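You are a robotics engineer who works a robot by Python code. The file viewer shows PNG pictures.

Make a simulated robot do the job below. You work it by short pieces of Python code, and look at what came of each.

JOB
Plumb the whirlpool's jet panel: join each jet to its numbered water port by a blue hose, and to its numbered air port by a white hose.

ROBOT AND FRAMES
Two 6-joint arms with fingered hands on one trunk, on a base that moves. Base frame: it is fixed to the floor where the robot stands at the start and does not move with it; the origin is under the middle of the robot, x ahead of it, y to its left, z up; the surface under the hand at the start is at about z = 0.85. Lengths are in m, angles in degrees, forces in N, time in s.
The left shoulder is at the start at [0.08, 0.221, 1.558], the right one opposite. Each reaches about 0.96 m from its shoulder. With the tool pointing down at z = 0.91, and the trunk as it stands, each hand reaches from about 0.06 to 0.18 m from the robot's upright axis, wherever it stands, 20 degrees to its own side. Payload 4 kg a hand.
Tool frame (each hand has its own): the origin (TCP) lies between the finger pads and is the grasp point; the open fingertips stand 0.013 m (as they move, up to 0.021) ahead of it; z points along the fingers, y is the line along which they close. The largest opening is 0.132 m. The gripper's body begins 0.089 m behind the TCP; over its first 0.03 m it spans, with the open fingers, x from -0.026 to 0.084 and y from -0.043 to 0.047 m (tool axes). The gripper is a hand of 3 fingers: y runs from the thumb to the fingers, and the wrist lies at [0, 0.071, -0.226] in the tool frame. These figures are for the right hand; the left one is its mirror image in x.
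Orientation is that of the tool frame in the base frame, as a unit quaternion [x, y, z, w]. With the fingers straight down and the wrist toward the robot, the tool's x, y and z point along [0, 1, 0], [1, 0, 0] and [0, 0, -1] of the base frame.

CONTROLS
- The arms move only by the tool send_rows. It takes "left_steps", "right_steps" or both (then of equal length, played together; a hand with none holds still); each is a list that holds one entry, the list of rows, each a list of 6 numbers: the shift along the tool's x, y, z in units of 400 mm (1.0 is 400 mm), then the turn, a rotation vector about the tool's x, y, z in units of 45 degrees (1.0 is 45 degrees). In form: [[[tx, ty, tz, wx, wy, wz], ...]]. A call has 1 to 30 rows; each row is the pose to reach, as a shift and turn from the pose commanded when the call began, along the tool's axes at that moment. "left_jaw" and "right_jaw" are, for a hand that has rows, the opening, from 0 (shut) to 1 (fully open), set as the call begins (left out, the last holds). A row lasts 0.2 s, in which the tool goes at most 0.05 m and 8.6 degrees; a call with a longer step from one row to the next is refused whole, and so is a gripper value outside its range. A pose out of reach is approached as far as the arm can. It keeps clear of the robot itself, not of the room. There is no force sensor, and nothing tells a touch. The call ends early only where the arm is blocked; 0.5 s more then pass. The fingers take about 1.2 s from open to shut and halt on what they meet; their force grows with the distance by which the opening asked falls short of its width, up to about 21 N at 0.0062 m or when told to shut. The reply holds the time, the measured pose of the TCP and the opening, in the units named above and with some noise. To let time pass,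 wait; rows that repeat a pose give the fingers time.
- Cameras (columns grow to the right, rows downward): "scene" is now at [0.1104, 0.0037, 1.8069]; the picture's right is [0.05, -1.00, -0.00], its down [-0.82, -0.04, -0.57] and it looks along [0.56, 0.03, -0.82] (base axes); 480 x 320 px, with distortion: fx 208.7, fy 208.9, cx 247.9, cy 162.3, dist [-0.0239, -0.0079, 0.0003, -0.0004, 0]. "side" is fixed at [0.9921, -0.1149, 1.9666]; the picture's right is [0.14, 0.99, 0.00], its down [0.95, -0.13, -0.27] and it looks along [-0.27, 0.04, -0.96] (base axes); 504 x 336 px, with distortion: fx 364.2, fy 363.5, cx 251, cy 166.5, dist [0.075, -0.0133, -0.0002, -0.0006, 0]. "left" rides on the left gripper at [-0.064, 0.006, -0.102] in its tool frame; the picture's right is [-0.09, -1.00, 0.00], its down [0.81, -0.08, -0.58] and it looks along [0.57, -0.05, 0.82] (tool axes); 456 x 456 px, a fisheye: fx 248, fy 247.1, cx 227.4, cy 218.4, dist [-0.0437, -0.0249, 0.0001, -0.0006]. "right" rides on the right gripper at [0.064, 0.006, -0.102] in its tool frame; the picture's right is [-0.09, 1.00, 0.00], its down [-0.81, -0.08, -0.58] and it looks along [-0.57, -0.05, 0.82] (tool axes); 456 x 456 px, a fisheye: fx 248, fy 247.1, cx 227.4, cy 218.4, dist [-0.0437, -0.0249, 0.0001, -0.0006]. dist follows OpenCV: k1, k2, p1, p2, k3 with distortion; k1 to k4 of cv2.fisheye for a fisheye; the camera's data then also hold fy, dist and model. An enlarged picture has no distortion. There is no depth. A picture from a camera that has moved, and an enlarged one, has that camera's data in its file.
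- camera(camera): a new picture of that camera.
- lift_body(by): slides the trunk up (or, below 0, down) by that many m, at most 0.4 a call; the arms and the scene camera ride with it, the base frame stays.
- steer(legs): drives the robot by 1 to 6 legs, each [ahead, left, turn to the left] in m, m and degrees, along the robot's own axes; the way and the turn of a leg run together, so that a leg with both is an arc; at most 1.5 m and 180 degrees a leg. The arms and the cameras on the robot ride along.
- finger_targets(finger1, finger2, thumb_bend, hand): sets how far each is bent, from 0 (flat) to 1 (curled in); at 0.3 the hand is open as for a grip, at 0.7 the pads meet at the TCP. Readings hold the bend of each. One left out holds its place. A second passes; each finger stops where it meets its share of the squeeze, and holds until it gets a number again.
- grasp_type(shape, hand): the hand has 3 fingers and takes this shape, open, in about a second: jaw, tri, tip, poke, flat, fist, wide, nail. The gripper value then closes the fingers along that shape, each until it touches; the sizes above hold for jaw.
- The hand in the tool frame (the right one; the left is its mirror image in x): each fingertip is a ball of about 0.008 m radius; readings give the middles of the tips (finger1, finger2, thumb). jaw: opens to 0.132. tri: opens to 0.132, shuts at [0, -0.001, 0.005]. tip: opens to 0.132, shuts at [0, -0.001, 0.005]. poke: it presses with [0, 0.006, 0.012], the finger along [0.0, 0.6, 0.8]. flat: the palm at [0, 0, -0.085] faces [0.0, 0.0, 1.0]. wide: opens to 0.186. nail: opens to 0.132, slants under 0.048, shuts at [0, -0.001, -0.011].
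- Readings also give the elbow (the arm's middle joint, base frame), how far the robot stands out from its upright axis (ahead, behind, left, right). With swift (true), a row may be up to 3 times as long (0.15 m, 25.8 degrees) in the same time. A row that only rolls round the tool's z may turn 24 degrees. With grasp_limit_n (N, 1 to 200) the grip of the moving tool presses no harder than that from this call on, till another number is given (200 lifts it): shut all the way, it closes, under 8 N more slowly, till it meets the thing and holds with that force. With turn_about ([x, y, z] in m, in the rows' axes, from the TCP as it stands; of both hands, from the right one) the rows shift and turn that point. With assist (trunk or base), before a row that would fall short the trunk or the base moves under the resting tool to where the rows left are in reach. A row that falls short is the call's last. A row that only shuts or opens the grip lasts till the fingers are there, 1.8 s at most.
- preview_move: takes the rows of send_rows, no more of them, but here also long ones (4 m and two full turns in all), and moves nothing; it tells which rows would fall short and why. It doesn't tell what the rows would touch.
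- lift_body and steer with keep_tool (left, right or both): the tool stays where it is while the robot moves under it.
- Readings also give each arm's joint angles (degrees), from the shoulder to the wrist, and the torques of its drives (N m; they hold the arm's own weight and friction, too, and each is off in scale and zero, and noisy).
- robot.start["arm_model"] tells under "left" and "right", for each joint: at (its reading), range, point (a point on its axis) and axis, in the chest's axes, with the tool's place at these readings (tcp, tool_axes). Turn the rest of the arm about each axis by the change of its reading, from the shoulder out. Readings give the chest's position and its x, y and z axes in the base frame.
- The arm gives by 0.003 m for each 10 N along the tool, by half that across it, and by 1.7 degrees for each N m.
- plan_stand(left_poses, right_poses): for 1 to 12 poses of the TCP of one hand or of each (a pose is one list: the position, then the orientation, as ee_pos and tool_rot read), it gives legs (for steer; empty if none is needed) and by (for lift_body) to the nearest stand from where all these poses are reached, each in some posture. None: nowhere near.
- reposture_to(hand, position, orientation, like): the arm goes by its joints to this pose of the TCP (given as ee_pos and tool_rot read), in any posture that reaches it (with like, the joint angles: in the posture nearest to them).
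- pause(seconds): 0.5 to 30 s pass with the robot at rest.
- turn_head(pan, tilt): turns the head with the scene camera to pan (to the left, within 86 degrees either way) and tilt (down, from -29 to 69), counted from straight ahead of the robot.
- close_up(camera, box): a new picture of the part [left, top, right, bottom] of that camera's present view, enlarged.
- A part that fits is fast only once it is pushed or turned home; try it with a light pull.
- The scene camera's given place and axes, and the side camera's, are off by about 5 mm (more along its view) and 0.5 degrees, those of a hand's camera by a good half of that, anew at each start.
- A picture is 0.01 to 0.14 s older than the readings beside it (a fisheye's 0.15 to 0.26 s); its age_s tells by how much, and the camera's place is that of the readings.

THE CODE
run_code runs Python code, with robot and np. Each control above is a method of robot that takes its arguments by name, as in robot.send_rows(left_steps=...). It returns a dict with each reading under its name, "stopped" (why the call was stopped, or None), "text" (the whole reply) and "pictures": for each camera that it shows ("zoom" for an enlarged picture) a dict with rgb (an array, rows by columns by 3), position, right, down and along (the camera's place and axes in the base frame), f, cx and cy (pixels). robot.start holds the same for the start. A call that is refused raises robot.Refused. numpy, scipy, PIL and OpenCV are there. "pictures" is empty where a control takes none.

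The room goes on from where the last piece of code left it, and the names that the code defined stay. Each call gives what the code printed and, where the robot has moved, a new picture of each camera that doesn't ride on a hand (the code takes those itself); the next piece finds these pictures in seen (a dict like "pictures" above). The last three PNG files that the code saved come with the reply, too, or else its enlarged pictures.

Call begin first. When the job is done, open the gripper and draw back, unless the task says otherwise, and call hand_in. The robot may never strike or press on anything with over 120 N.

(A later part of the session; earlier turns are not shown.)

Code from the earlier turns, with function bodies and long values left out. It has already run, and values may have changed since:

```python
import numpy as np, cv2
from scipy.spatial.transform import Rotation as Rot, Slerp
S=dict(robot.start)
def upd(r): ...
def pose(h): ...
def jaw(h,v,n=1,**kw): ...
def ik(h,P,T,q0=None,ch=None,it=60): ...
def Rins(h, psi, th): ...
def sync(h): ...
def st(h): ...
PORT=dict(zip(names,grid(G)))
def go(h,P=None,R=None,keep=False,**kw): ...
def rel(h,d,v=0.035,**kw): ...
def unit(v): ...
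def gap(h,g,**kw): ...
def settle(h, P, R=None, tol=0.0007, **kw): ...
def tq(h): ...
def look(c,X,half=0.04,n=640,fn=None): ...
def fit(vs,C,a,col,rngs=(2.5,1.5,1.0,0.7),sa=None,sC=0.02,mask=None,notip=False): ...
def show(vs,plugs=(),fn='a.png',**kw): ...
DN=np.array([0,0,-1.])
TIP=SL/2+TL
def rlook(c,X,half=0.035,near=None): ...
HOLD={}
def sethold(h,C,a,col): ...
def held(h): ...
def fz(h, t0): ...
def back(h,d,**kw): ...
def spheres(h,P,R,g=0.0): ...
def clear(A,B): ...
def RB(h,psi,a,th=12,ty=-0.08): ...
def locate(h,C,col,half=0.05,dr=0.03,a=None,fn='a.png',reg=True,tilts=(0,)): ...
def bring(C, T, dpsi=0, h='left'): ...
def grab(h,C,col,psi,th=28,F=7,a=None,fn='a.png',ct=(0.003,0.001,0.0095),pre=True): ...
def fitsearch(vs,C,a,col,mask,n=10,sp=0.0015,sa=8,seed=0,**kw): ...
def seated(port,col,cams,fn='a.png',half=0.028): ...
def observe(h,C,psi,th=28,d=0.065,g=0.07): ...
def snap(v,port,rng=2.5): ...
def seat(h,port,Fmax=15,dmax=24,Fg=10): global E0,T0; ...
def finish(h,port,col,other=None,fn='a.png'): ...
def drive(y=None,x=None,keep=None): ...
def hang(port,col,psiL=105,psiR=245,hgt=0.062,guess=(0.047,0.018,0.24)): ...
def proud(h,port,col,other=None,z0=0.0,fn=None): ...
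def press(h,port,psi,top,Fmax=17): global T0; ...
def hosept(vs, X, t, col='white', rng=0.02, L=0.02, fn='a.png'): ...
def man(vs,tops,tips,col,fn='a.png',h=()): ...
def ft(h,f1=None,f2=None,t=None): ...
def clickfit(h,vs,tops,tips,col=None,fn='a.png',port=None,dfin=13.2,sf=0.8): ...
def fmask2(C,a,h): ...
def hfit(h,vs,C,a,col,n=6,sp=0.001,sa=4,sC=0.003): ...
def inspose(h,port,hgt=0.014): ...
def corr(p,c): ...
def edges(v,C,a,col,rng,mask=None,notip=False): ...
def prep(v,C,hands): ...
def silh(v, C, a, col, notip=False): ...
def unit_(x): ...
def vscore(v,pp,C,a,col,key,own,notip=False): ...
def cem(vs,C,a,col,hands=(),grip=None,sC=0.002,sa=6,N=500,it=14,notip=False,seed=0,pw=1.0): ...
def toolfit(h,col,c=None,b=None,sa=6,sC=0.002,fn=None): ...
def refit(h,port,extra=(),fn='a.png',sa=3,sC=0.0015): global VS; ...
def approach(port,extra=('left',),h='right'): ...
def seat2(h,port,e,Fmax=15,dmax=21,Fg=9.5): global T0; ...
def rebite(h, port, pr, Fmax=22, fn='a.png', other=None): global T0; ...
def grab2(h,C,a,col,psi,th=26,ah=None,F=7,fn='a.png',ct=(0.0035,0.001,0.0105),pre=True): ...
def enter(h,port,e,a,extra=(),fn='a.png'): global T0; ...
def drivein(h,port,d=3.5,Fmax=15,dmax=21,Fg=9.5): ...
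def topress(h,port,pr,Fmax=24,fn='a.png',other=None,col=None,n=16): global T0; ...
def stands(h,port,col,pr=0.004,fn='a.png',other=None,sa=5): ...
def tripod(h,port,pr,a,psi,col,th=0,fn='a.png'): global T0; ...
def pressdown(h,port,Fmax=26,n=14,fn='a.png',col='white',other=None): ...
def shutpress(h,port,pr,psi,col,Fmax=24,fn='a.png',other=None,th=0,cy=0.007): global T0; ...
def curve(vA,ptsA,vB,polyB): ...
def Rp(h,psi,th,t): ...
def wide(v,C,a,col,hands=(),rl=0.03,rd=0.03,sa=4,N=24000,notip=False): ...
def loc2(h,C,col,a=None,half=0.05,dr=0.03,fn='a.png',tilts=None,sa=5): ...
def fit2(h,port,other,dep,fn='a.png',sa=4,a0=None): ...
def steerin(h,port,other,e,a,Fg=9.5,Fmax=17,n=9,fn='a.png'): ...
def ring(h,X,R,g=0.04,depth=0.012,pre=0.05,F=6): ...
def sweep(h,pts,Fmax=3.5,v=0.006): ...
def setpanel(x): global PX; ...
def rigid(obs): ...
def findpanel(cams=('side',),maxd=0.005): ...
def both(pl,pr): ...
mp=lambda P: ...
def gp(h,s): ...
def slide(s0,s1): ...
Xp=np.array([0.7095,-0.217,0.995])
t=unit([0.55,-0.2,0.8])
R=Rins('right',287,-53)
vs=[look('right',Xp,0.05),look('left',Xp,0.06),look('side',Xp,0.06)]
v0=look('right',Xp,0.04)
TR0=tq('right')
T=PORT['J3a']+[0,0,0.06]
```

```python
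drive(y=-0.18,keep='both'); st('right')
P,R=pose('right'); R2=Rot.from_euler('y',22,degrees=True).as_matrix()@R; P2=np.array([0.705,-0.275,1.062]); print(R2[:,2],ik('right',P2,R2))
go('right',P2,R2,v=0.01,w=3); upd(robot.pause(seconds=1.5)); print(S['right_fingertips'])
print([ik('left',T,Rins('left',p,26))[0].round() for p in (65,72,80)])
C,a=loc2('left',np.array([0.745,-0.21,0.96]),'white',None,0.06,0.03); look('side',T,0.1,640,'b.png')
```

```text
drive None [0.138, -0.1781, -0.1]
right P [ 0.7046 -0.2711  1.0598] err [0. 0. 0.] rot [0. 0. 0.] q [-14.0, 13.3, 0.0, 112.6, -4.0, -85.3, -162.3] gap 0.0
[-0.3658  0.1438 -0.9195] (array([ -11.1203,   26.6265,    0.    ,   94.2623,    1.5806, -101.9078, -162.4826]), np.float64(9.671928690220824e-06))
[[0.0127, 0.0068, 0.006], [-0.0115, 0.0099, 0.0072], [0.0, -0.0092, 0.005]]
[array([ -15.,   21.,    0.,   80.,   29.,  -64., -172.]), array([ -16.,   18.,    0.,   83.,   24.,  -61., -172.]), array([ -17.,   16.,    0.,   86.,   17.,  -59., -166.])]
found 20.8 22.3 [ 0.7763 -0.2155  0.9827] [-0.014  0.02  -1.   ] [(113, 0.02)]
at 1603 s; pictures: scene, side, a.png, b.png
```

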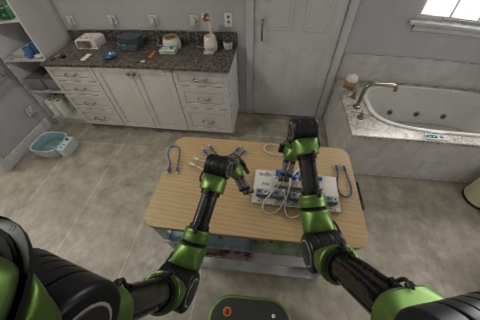

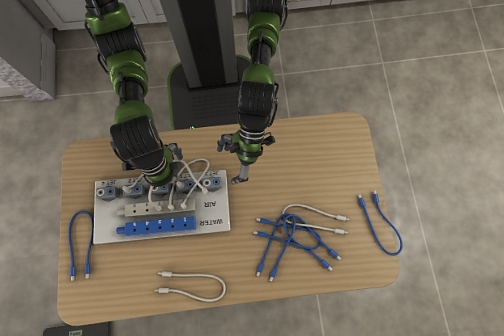

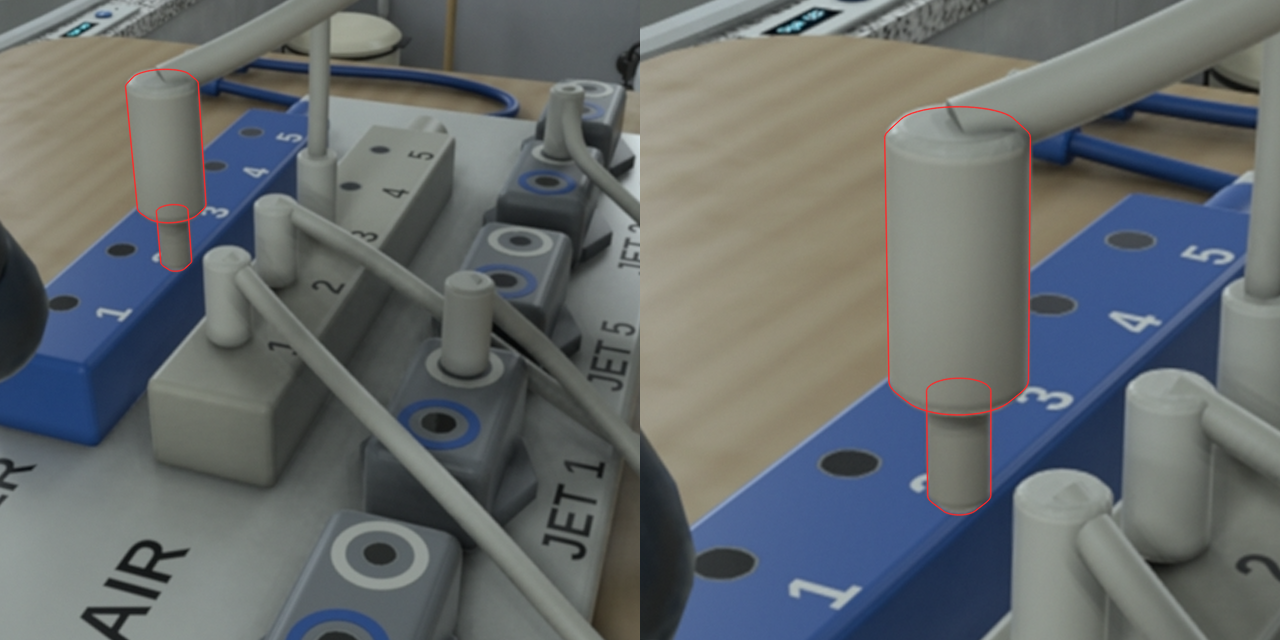

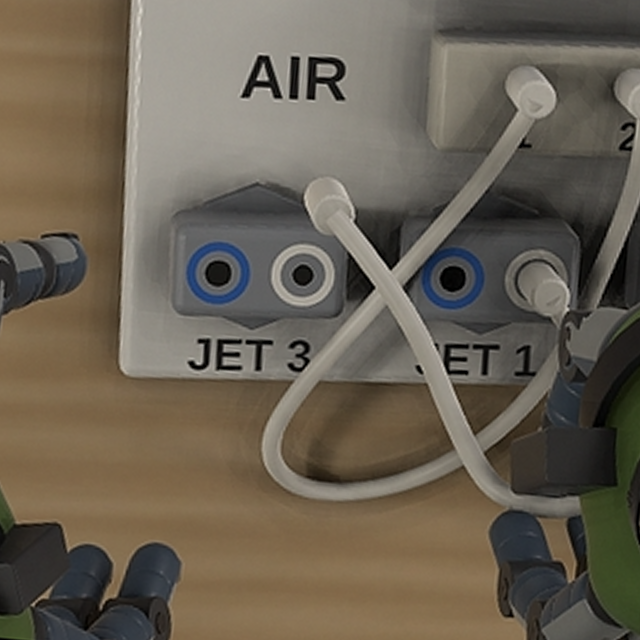

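```python
Pn=np.array([0.705,-0.262,1.07])
for th in (-12,-20,-28):
    Cg=Pn+[0.068,0.06+th*0.001,-0.078+th*0.0007]; Rg=RB('left',78,DN,26,0)
    print(th,ik('right',Pn,Rins('right',272,th))[0].round(),clear(spheres('left',Cg-Rg@[-0.005,0,0.01],Rg,0.034),spheres('right',Pn,Rins('right',272,th))))
go('right',Pn,Rins('right',272,-20),v=0.01,w=3); upd(robot.pause(seconds=1.5)); print(S['right_fingertips'])
C,a=loc2('left',np.array([0.77,-0.22,0.965]),'white',None,0.05,0.03); look('side',T,0.1,640,'b.png')
```

```text
-12 [ -24.   18.    0.  107.  -23.  -89. -170.] 0.04389329148956137
-20 [ -28.   19.    0.  104.  -31.  -90. -171.] 0.016953171679599713
-28 [ -31.   20.    0.  100.  -38.  -90. -172.] -0.008834633054521715
[[0.0127, 0.0068, 0.006], [-0.0115, 0.0099, 0.0072], [0.0, -0.0092, 0.005]]
found 23.8 25.7 [ 0.7722 -0.2287  0.9733] [ 0.005 -0.009 -1.   ] [(112, 0.03)]
at 1608 s; pictures: scene, side, a.png, b.png
```

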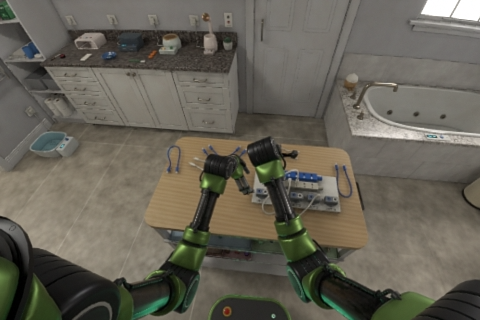

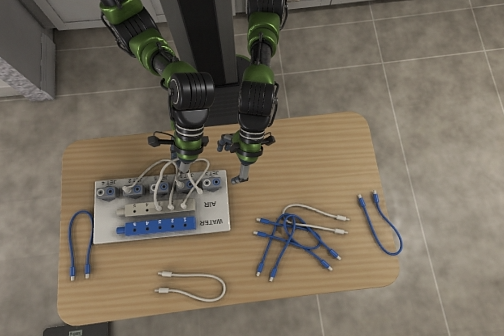

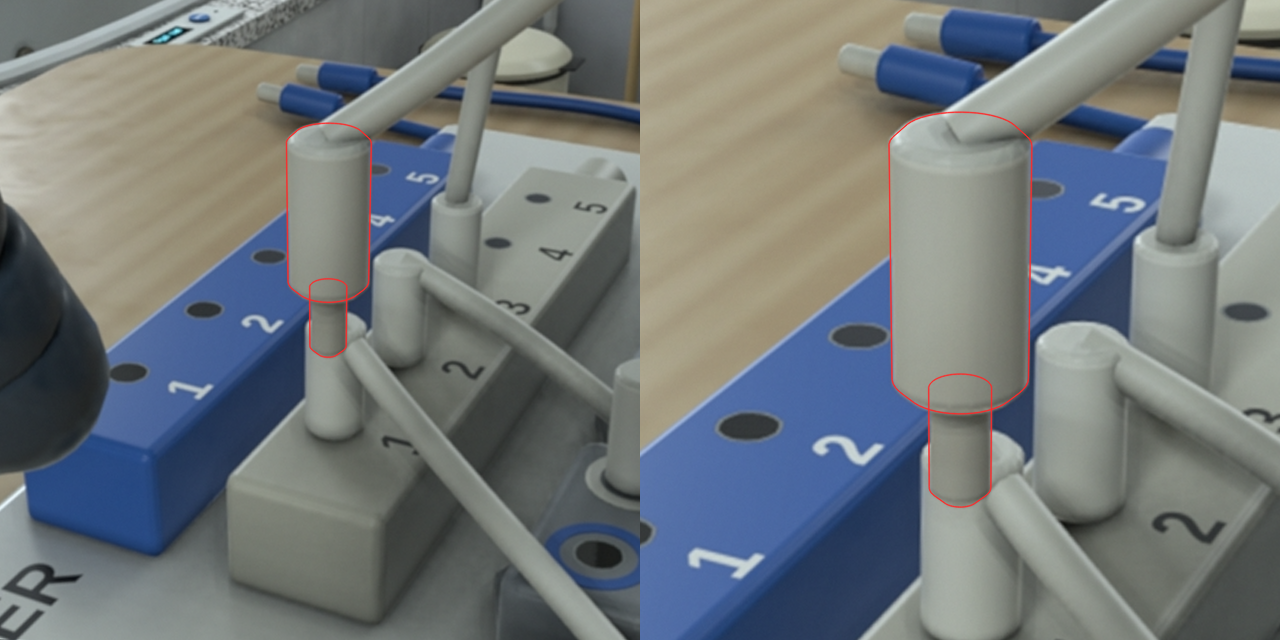

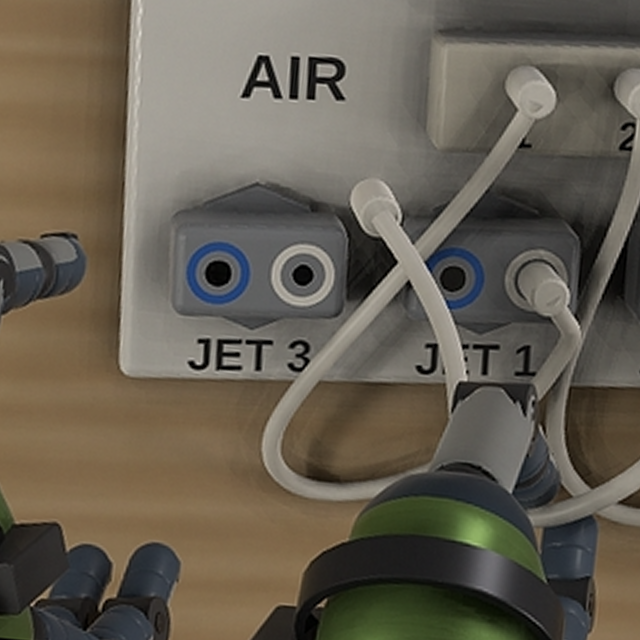

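```python
go('right',np.array([0.69,-0.262,1.062]),Rins('right',270,-13),v=0.01,w=3); upd(robot.pause(seconds=1.5))
C,a=loc2('left',C+[-0.015,0.005,-0.005],'white',None,0.04,0.02,fn=None)
print(ik('left',C,RB('left',77,DN,21,0)))
grab2('left',C,a,'white',77,th=21,F=6,fn='b.png',ct=(0.0048,0.001,0.0072))
```

```text
found 17.2 16.4 [ 0.7627 -0.2257  0.9695] [ 0.006 -0.013 -1.   ] [(103, 0.06)]
(array([ -18.9182,   22.8582,    0.    ,   80.2873,   13.5372,  -60.8481, -168.1696]), np.float64(2.5868600097495845e-05))
clear 0.013
found 25.9 25.4 [ 0.7617 -0.2226  0.9705] [ 0.008 -0.005 -1.   ] [(98, 0.0)]
grip err [ 1.  -0.4 -2.9] [-0.37  0.    0.93] 15.5 [(95, 0.03)]
grip err [ 2.1 -0.  -3.6] [-0.37  0.    0.93] 14.4 [(94, 0.03)]
grip err [ 0.8 -0.2 -0.2] [-0.37 -0.    0.93] 17.6 [(88, 0.01)]
[[-12.7, 9.1, 5.3], [12.6, 2.3, 3.8], [0.3, -13.2, 2.9]]
  hold [-1.7  0.6  5.4] [-0.18  0.11  0.98] 7.9 [(40, 0.01)] [13.6 13.9 13.4]
at 1620 s; pictures: scene, side, b.png
```

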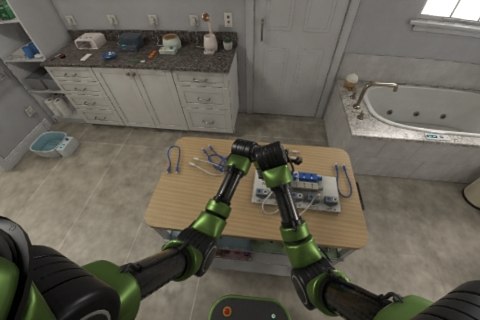

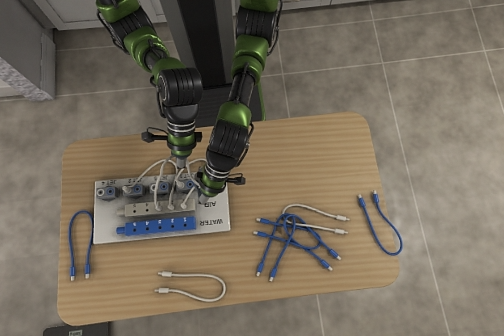

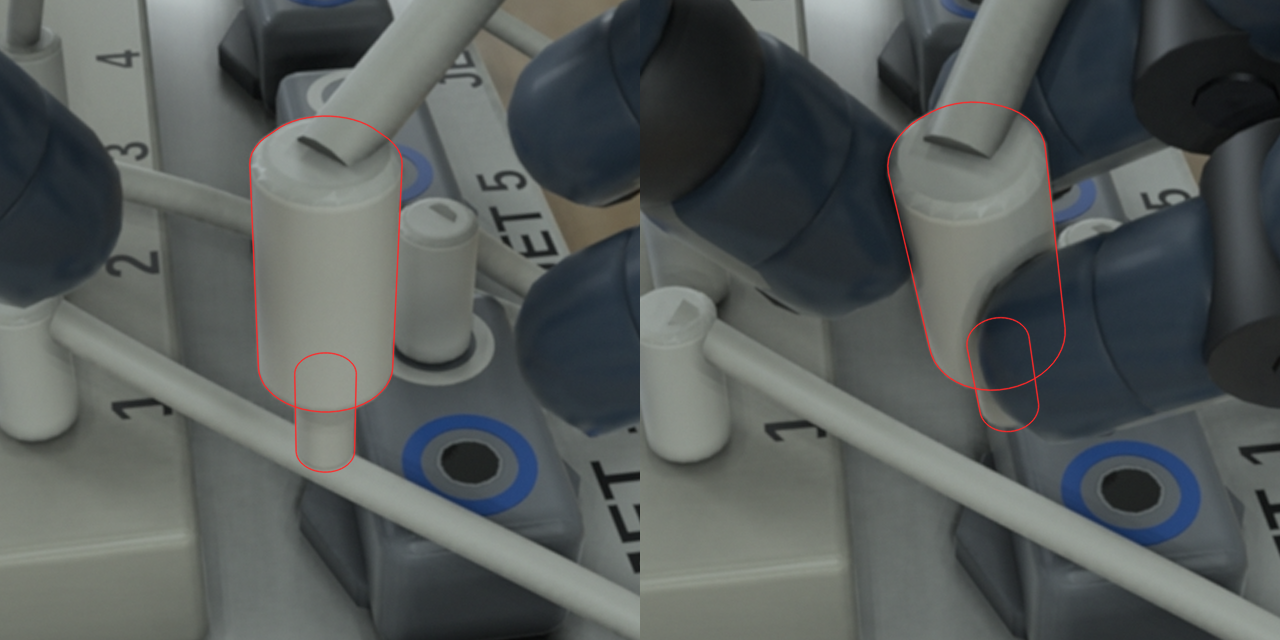

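```python
go('right',np.array([0.70,-0.275,1.055]),Rins('right',270,3),v=0.008,w=3)
rel('left',[-0.012,0.0,-0.008],v=0.005)
go('right',np.array([0.725,-0.295,1.052]),Rins('right',270,5),v=0.006,w=3)
rel('left',[-0.02,0.0,-0.008],v=0.005)
go('right',np.array([0.745,-0.295,1.052]),Rins('right',270,5),v=0.006,w=3)
rel('left',[-0.025,-0.004,0],v=0.005); print(held('left')[0],S['right_fingertips'],S['left_fingertips']); v0=look('side',T,0.1)
gap('left',0.04,grasp_limit_n=10); jaw('left',0.04/0.132,n=3); back('left',[0.04,0,-0.008],v=0.008); upd(robot.pause(seconds=1.5))
show([v0,look('side',T,0.1),look('left',T,0.06)])
```

```text
[ 0.7045 -0.2283  0.9598] [[0.0113, 0.0029, 0.004], [-0.0128, 0.0105, 0.0074], [0.0006, -0.0075, 0.0039]] [[-0.0127, 0.0091, 0.0053], [0.0123, 0.0013, 0.0031], [-0.0005, -0.012, 0.0029]]
at 1635 s; pictures: scene, side, a.png
```

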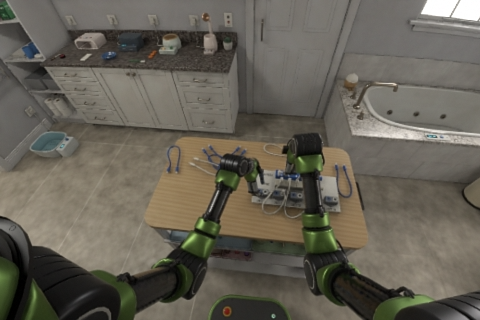

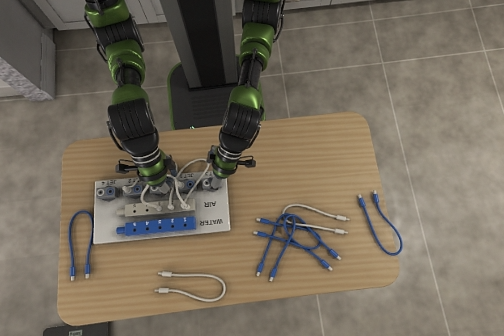

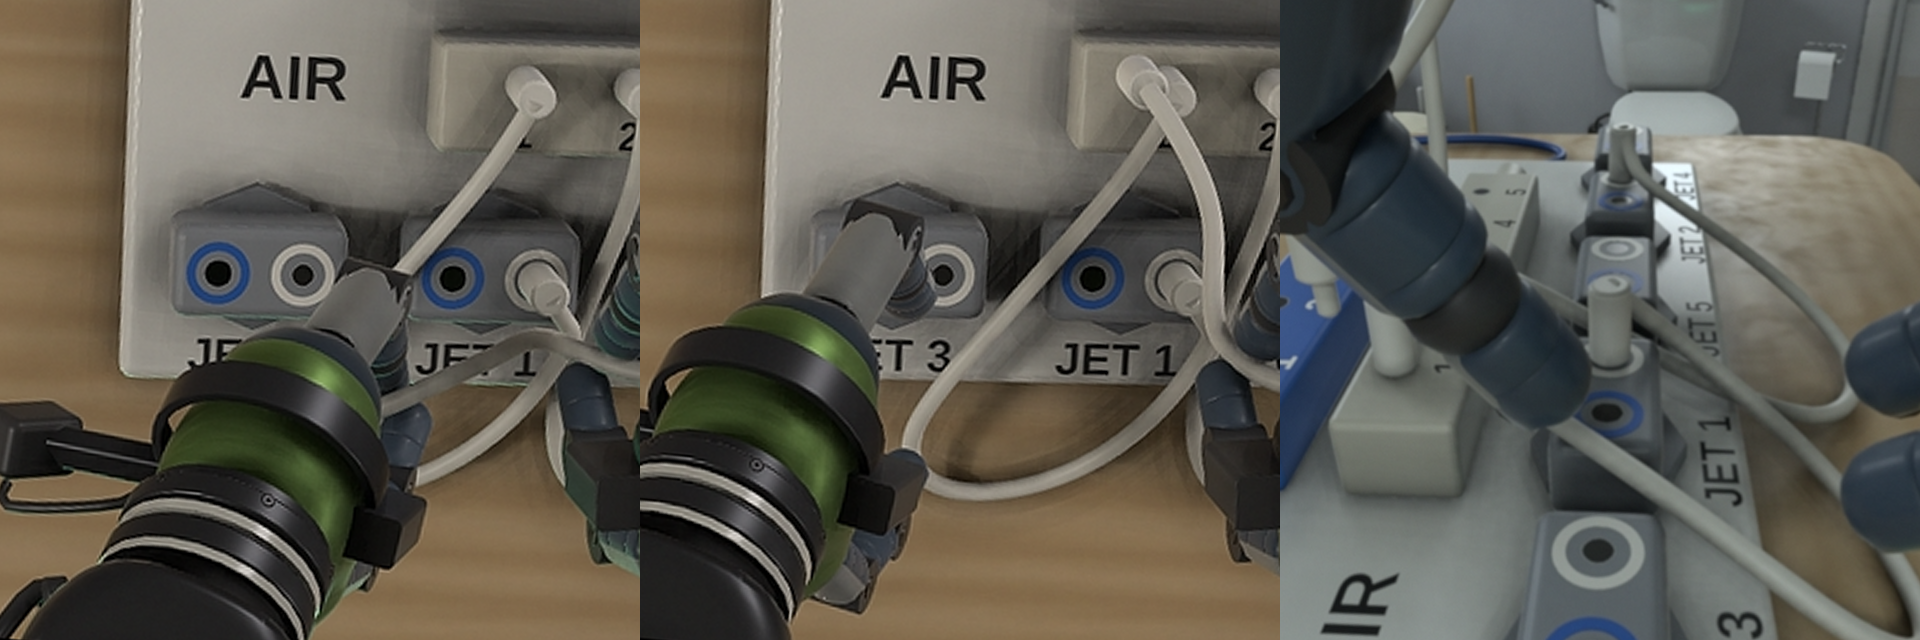

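```python
observe('left',T,78,th=26,d=0.075,g=0.08)
go('right',np.array([0.69,-0.245,1.058]),Rins('right',270,18),v=0.008,w=3); upd(robot.pause(seconds=1.5)); print(S['right_fingertips'])
C,a=loc2('left',np.array([0.745,-0.215,0.955]),'white',None,0.055,0.03); look('side',T,0.1,640,'b.png')
for psi in (72,80):
    Rg=RB('left',psi,DN,25,0); print(ik('left',C,Rg),clear(spheres('left',C-Rg@[-0.005,0,0.01],Rg,0.034),spheres('right',*pose('right'))))
```

```text
Traceback (most recent call last):
  File "code225", line 1, in <module>
    observe('left',T,78,th=26,d=0.075,g=0.08)
    ~~~~~~~^^^^^^^^^^^^^^^^^^^^^^^^^^^^^^^^^^
  File "code87", line 3, in observe
    go(h,C-R@(np.array([0,0,0.009])+d*np.array([-s*0.62,-0.04,0.78])),R,v=0.025)
    ~~^^^^^^^^^^^^^^^^^^^^^^^^^^^^^^^^^^^^^^^^^^^^^^^^^^^^^^^^^^^^^^^^^^^^^^^^^^
  File "code17", line 5, in go
    return _go(h,P,R,**kw)
  File "code10", line 7, in go
    if not ok: raise Short('model says unreachable %s'%q.round())
               ^^^^^^^^^^^^^^^^^^^^^^^^^^^^^^^^^^^^^^^^^^^^^^^^^^
Short: model says unreachable [ -11.   16.    0.   92.   21.  -67. -172.]
at 1636 s; pictures: scene, side
```

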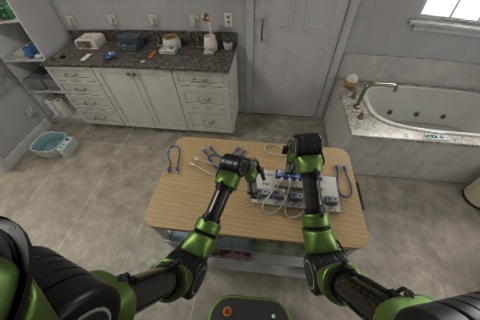

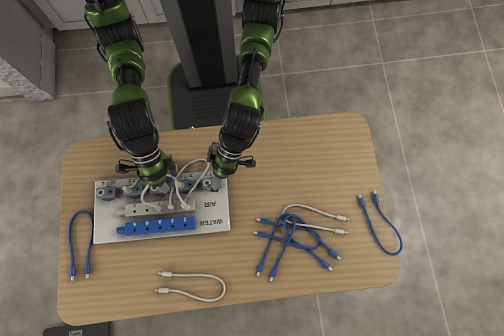

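```python
observe('left',T,88,th=26,d=0.07,g=0.08)
go('right',np.array([0.69,-0.245,1.058]),Rins('right',270,18),v=0.008,w=3); upd(robot.pause(seconds=1.5)); print(S['right_fingertips'])
C,a=loc2('left',np.array([0.745,-0.215,0.955]),'white',None,0.055,0.03); look('side',T,0.1,640,'b.png')
for psi in (76,80):
    Rg=RB('left',psi,DN,25,0); print(ik('left',C,Rg),clear(spheres('left',C-Rg@[-0.005,0,0.01],Rg,0.034),spheres('right',*pose('right'))))
```

```text
[[0.0113, 0.0029, 0.004], [-0.0118, 0.0094, 0.008], [0.0002, -0.0059, 0.0044]]
found 19.0 17.7 [ 0.7438 -0.2005  0.9577] [ 0.001  0.005 -1.   ] [(101, 0.01)]
(array([ -15.0353,   18.4933,    0.    ,   83.7986,   20.7682,  -60.9156, -172.    ]), np.float64(0.004302219684072518)) 0.04811154676383691
(array([ -15.6523,   17.4791,    0.    ,   85.2722,   17.2533,  -59.8775, -167.7094]), np.float64(8.178520922306267e-05)) 0.04531661741182307
at 1642 s; pictures: scene, side, a.png, b.png
```

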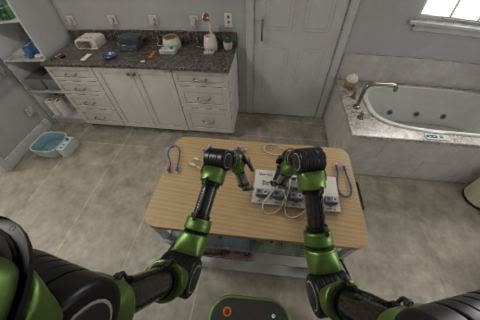

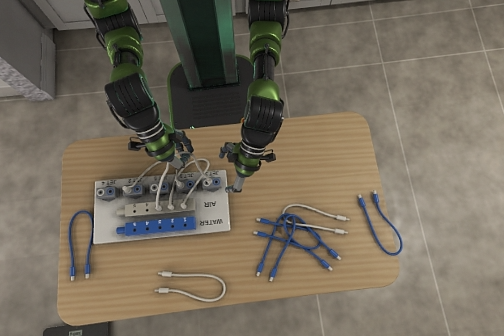

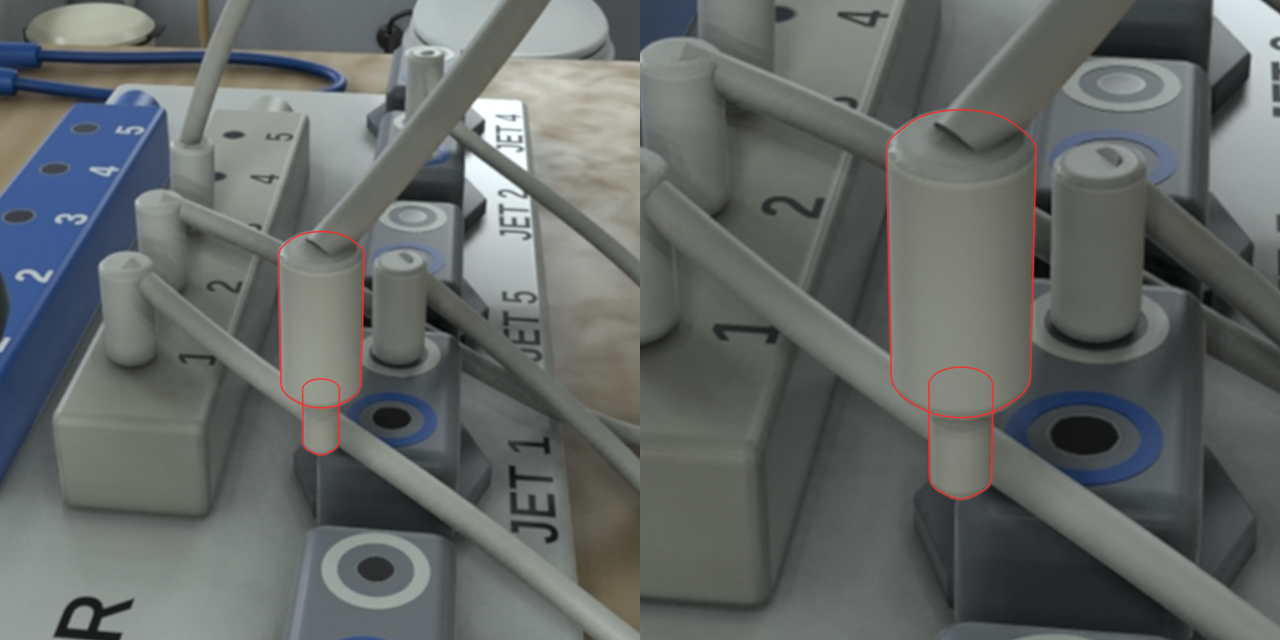

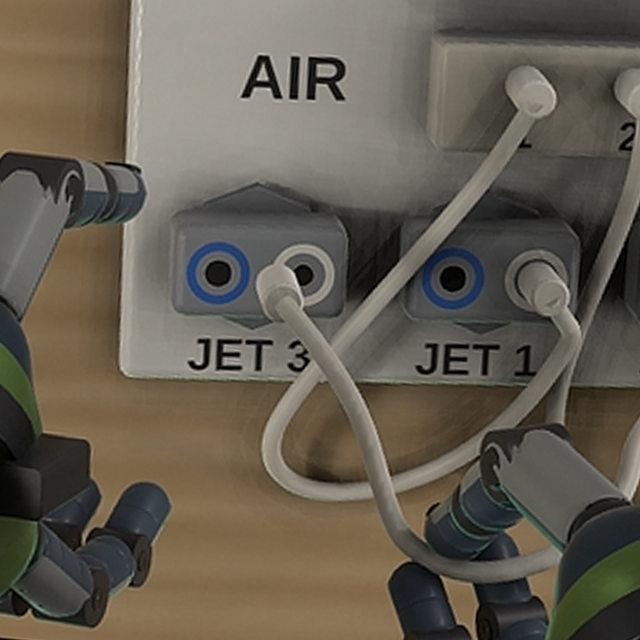

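```python
bring(C,C+[-0.003,-0.018,0],h='right'); C=C+[-0.003,-0.018,0]
grab2('left',C,a,'white',81,th=25,F=6,fn='b.png',ct=(0.0048,0.001,0.0092)); print(S['right_fingertips'])
```

```text
clear 0.043
found 21.3 18.2 [ 0.7461 -0.22    0.9586] [ 0.009  0.015 -1.   ] [(105, 0.02)]
grip err [-4.  -0.2 -1.6] [-0.42  0.    0.91] 20.2 [(96, 0.03)]
grip err [-1.4 -0.6  0.3] [-0.41 -0.    0.91] 22.4 [(97, 0.02)]
[[-11.3, 7.2, 5.8], [12.0, 9.1, 6.4], [0.2, -11.3, 3.9]]
  hold [-1.5 -1.4 10.8] [-0.36 -0.2   0.91] -1.8 [(37, 0.14)] [13.7 13.9 11.1]
[[0.0113, 0.0029, 0.004], [-0.0118, 0.0094, 0.008], [0.0002, -0.0059, 0.0044]]
at 1653 s; pictures: scene, side, b.png
```

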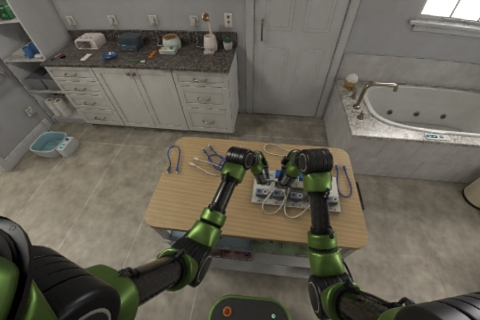

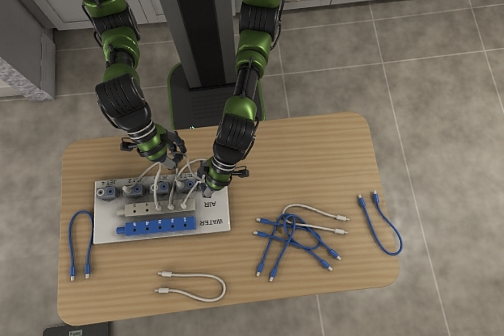

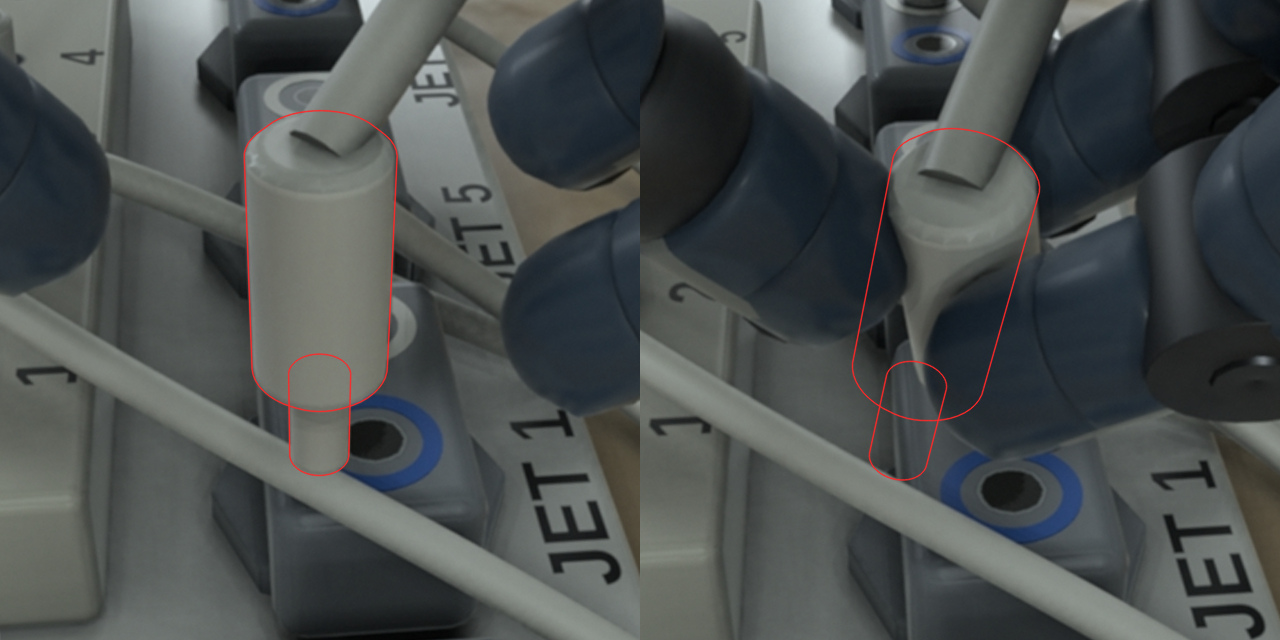

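```python
gap('right',0.10,grasp_limit_n=10); jaw('right',0.10/0.132,n=4); v0=look('right',pose('right')[0],0.08)
back('right',[0.0,0,-0.03],v=0.008)
show([v0,look('right',pose('right')[0],0.08),look('side',[0.72,-0.27,1.0],0.12)])
```

```text
at 1656 s; pictures: scene, side, a.png
```

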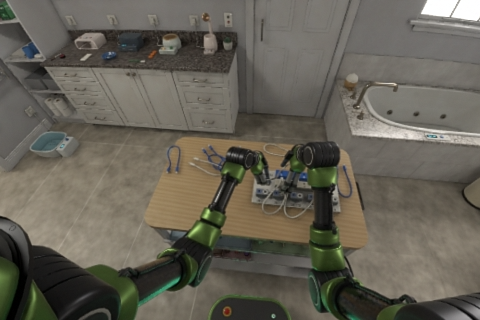

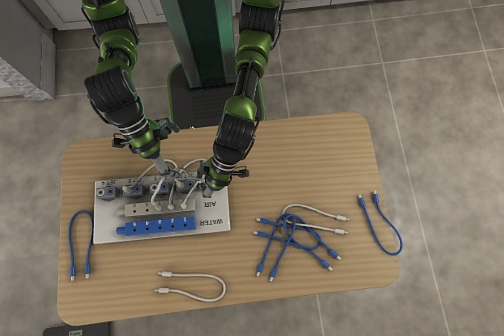

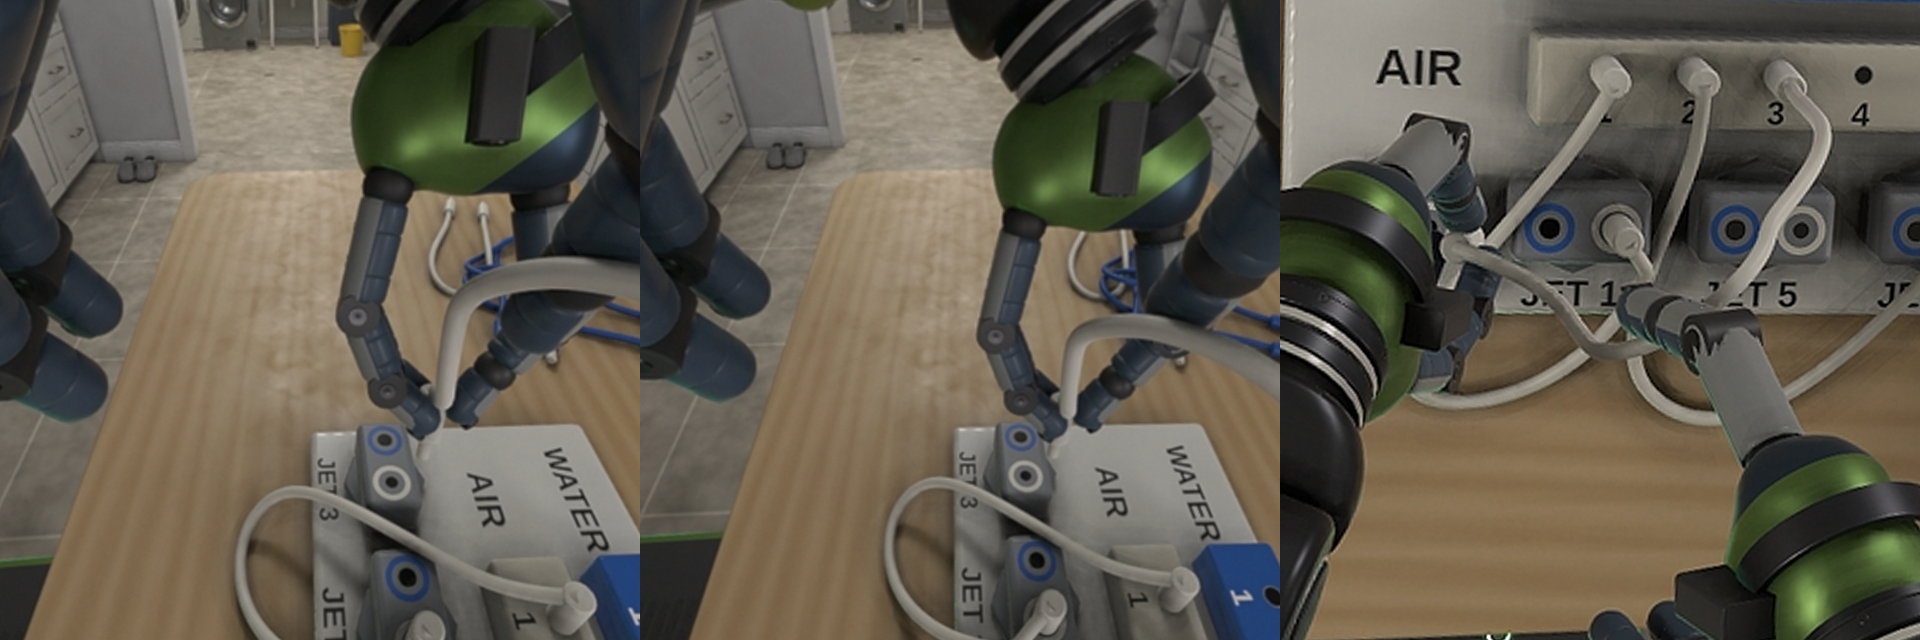

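```python
back('right',[-0.012,-0.008,-0.02],v=0.006); v0=look('right',pose('right')[0],0.09)
back('right',[-0.003,0,-0.03],v=0.006)
show([v0,look('right',pose('right')[0],0.09),look('side',[0.72,-0.27,1.0],0.12)])
```

```text
at 1660 s; pictures: scene, side, a.png
```

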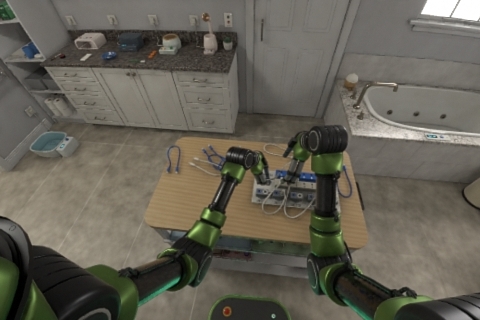

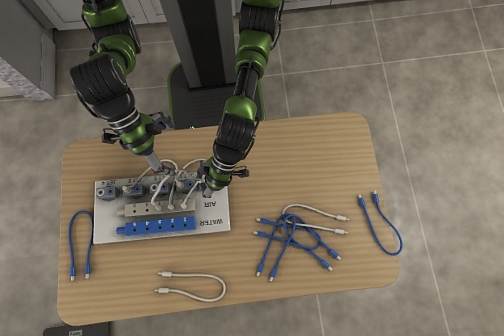

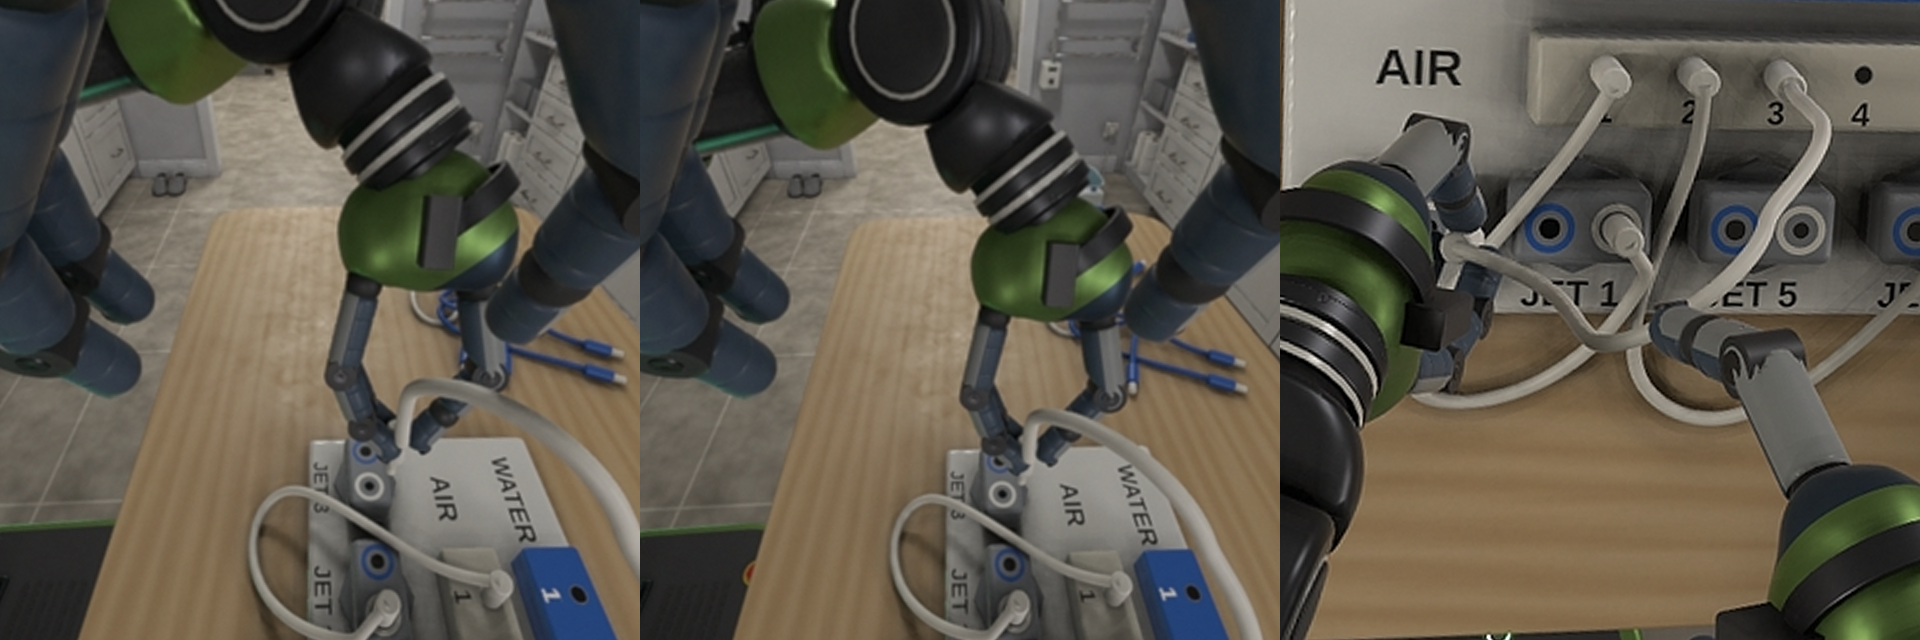

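```python
def track2(h,port,other,fn='a.png',sa=5,sC=0.002,half=0.03):
    C0,a0,col=held(h); X=C0+a0*0.01; near=np.linalg.norm(X-PORT[port])<0.026
    if near: X=(X*2+PORT[port]+[0,0,0.01])/3
    vs=[rlook(c,X,half,near=PORT[port]) for c in (h,other)]
    if near: vs=[snap(v,port) for v in vs]
    C,a,sc=cem(vs,C0,a0,col,(h,),h,sC,sa)
    C2,a2,q=fit(vs,C,a,col,mask=fmask2(C,a,h),sa=1.5,sC=0.001,rngs=(0.6,0.5))
    if np.linalg.norm(C2-C)<0.0015 and a2@a>np.cos(np.radians(3)): C,a=C2,a2
    sethold(h,C,a,col); e=(C+a*TIP-PORT[port])*1000
    print('tip-port',e.round(1),'a',a.round(3),sc,q,'hold',(HOLD[h][0]*1000).round(1),HOLD[h][1].round(2),[v.get('snap') for v in vs])
    if fn: show(vs,[(C,a,col)],fn,ports=[port])
    return e,a
rel('right',[-0.07,-0.04,0],v=0.02)
observe('right',PORT['J3a']+[0,0,0.02],215,th=32,d=0.15,g=0.09)
P,R=pose('left'); sync('left'); HOLD['left']=(np.array([-0.001,0.003,0.0105]),unit([-0.22,0.12,0.96]),'white')
e,a=track2('left','J3a','right',sa=7)
```

```text
tip-port [  7.9 -13.3  43.9] a [-0.078 -0.268 -0.96 ] 18.4 [(29, 0.09), (76, 0.02)] hold [-0.4  2.5 10.3] [-0.16  0.04  0.99] [None, None]
at 1665 s; pictures: scene, side, a.png
```

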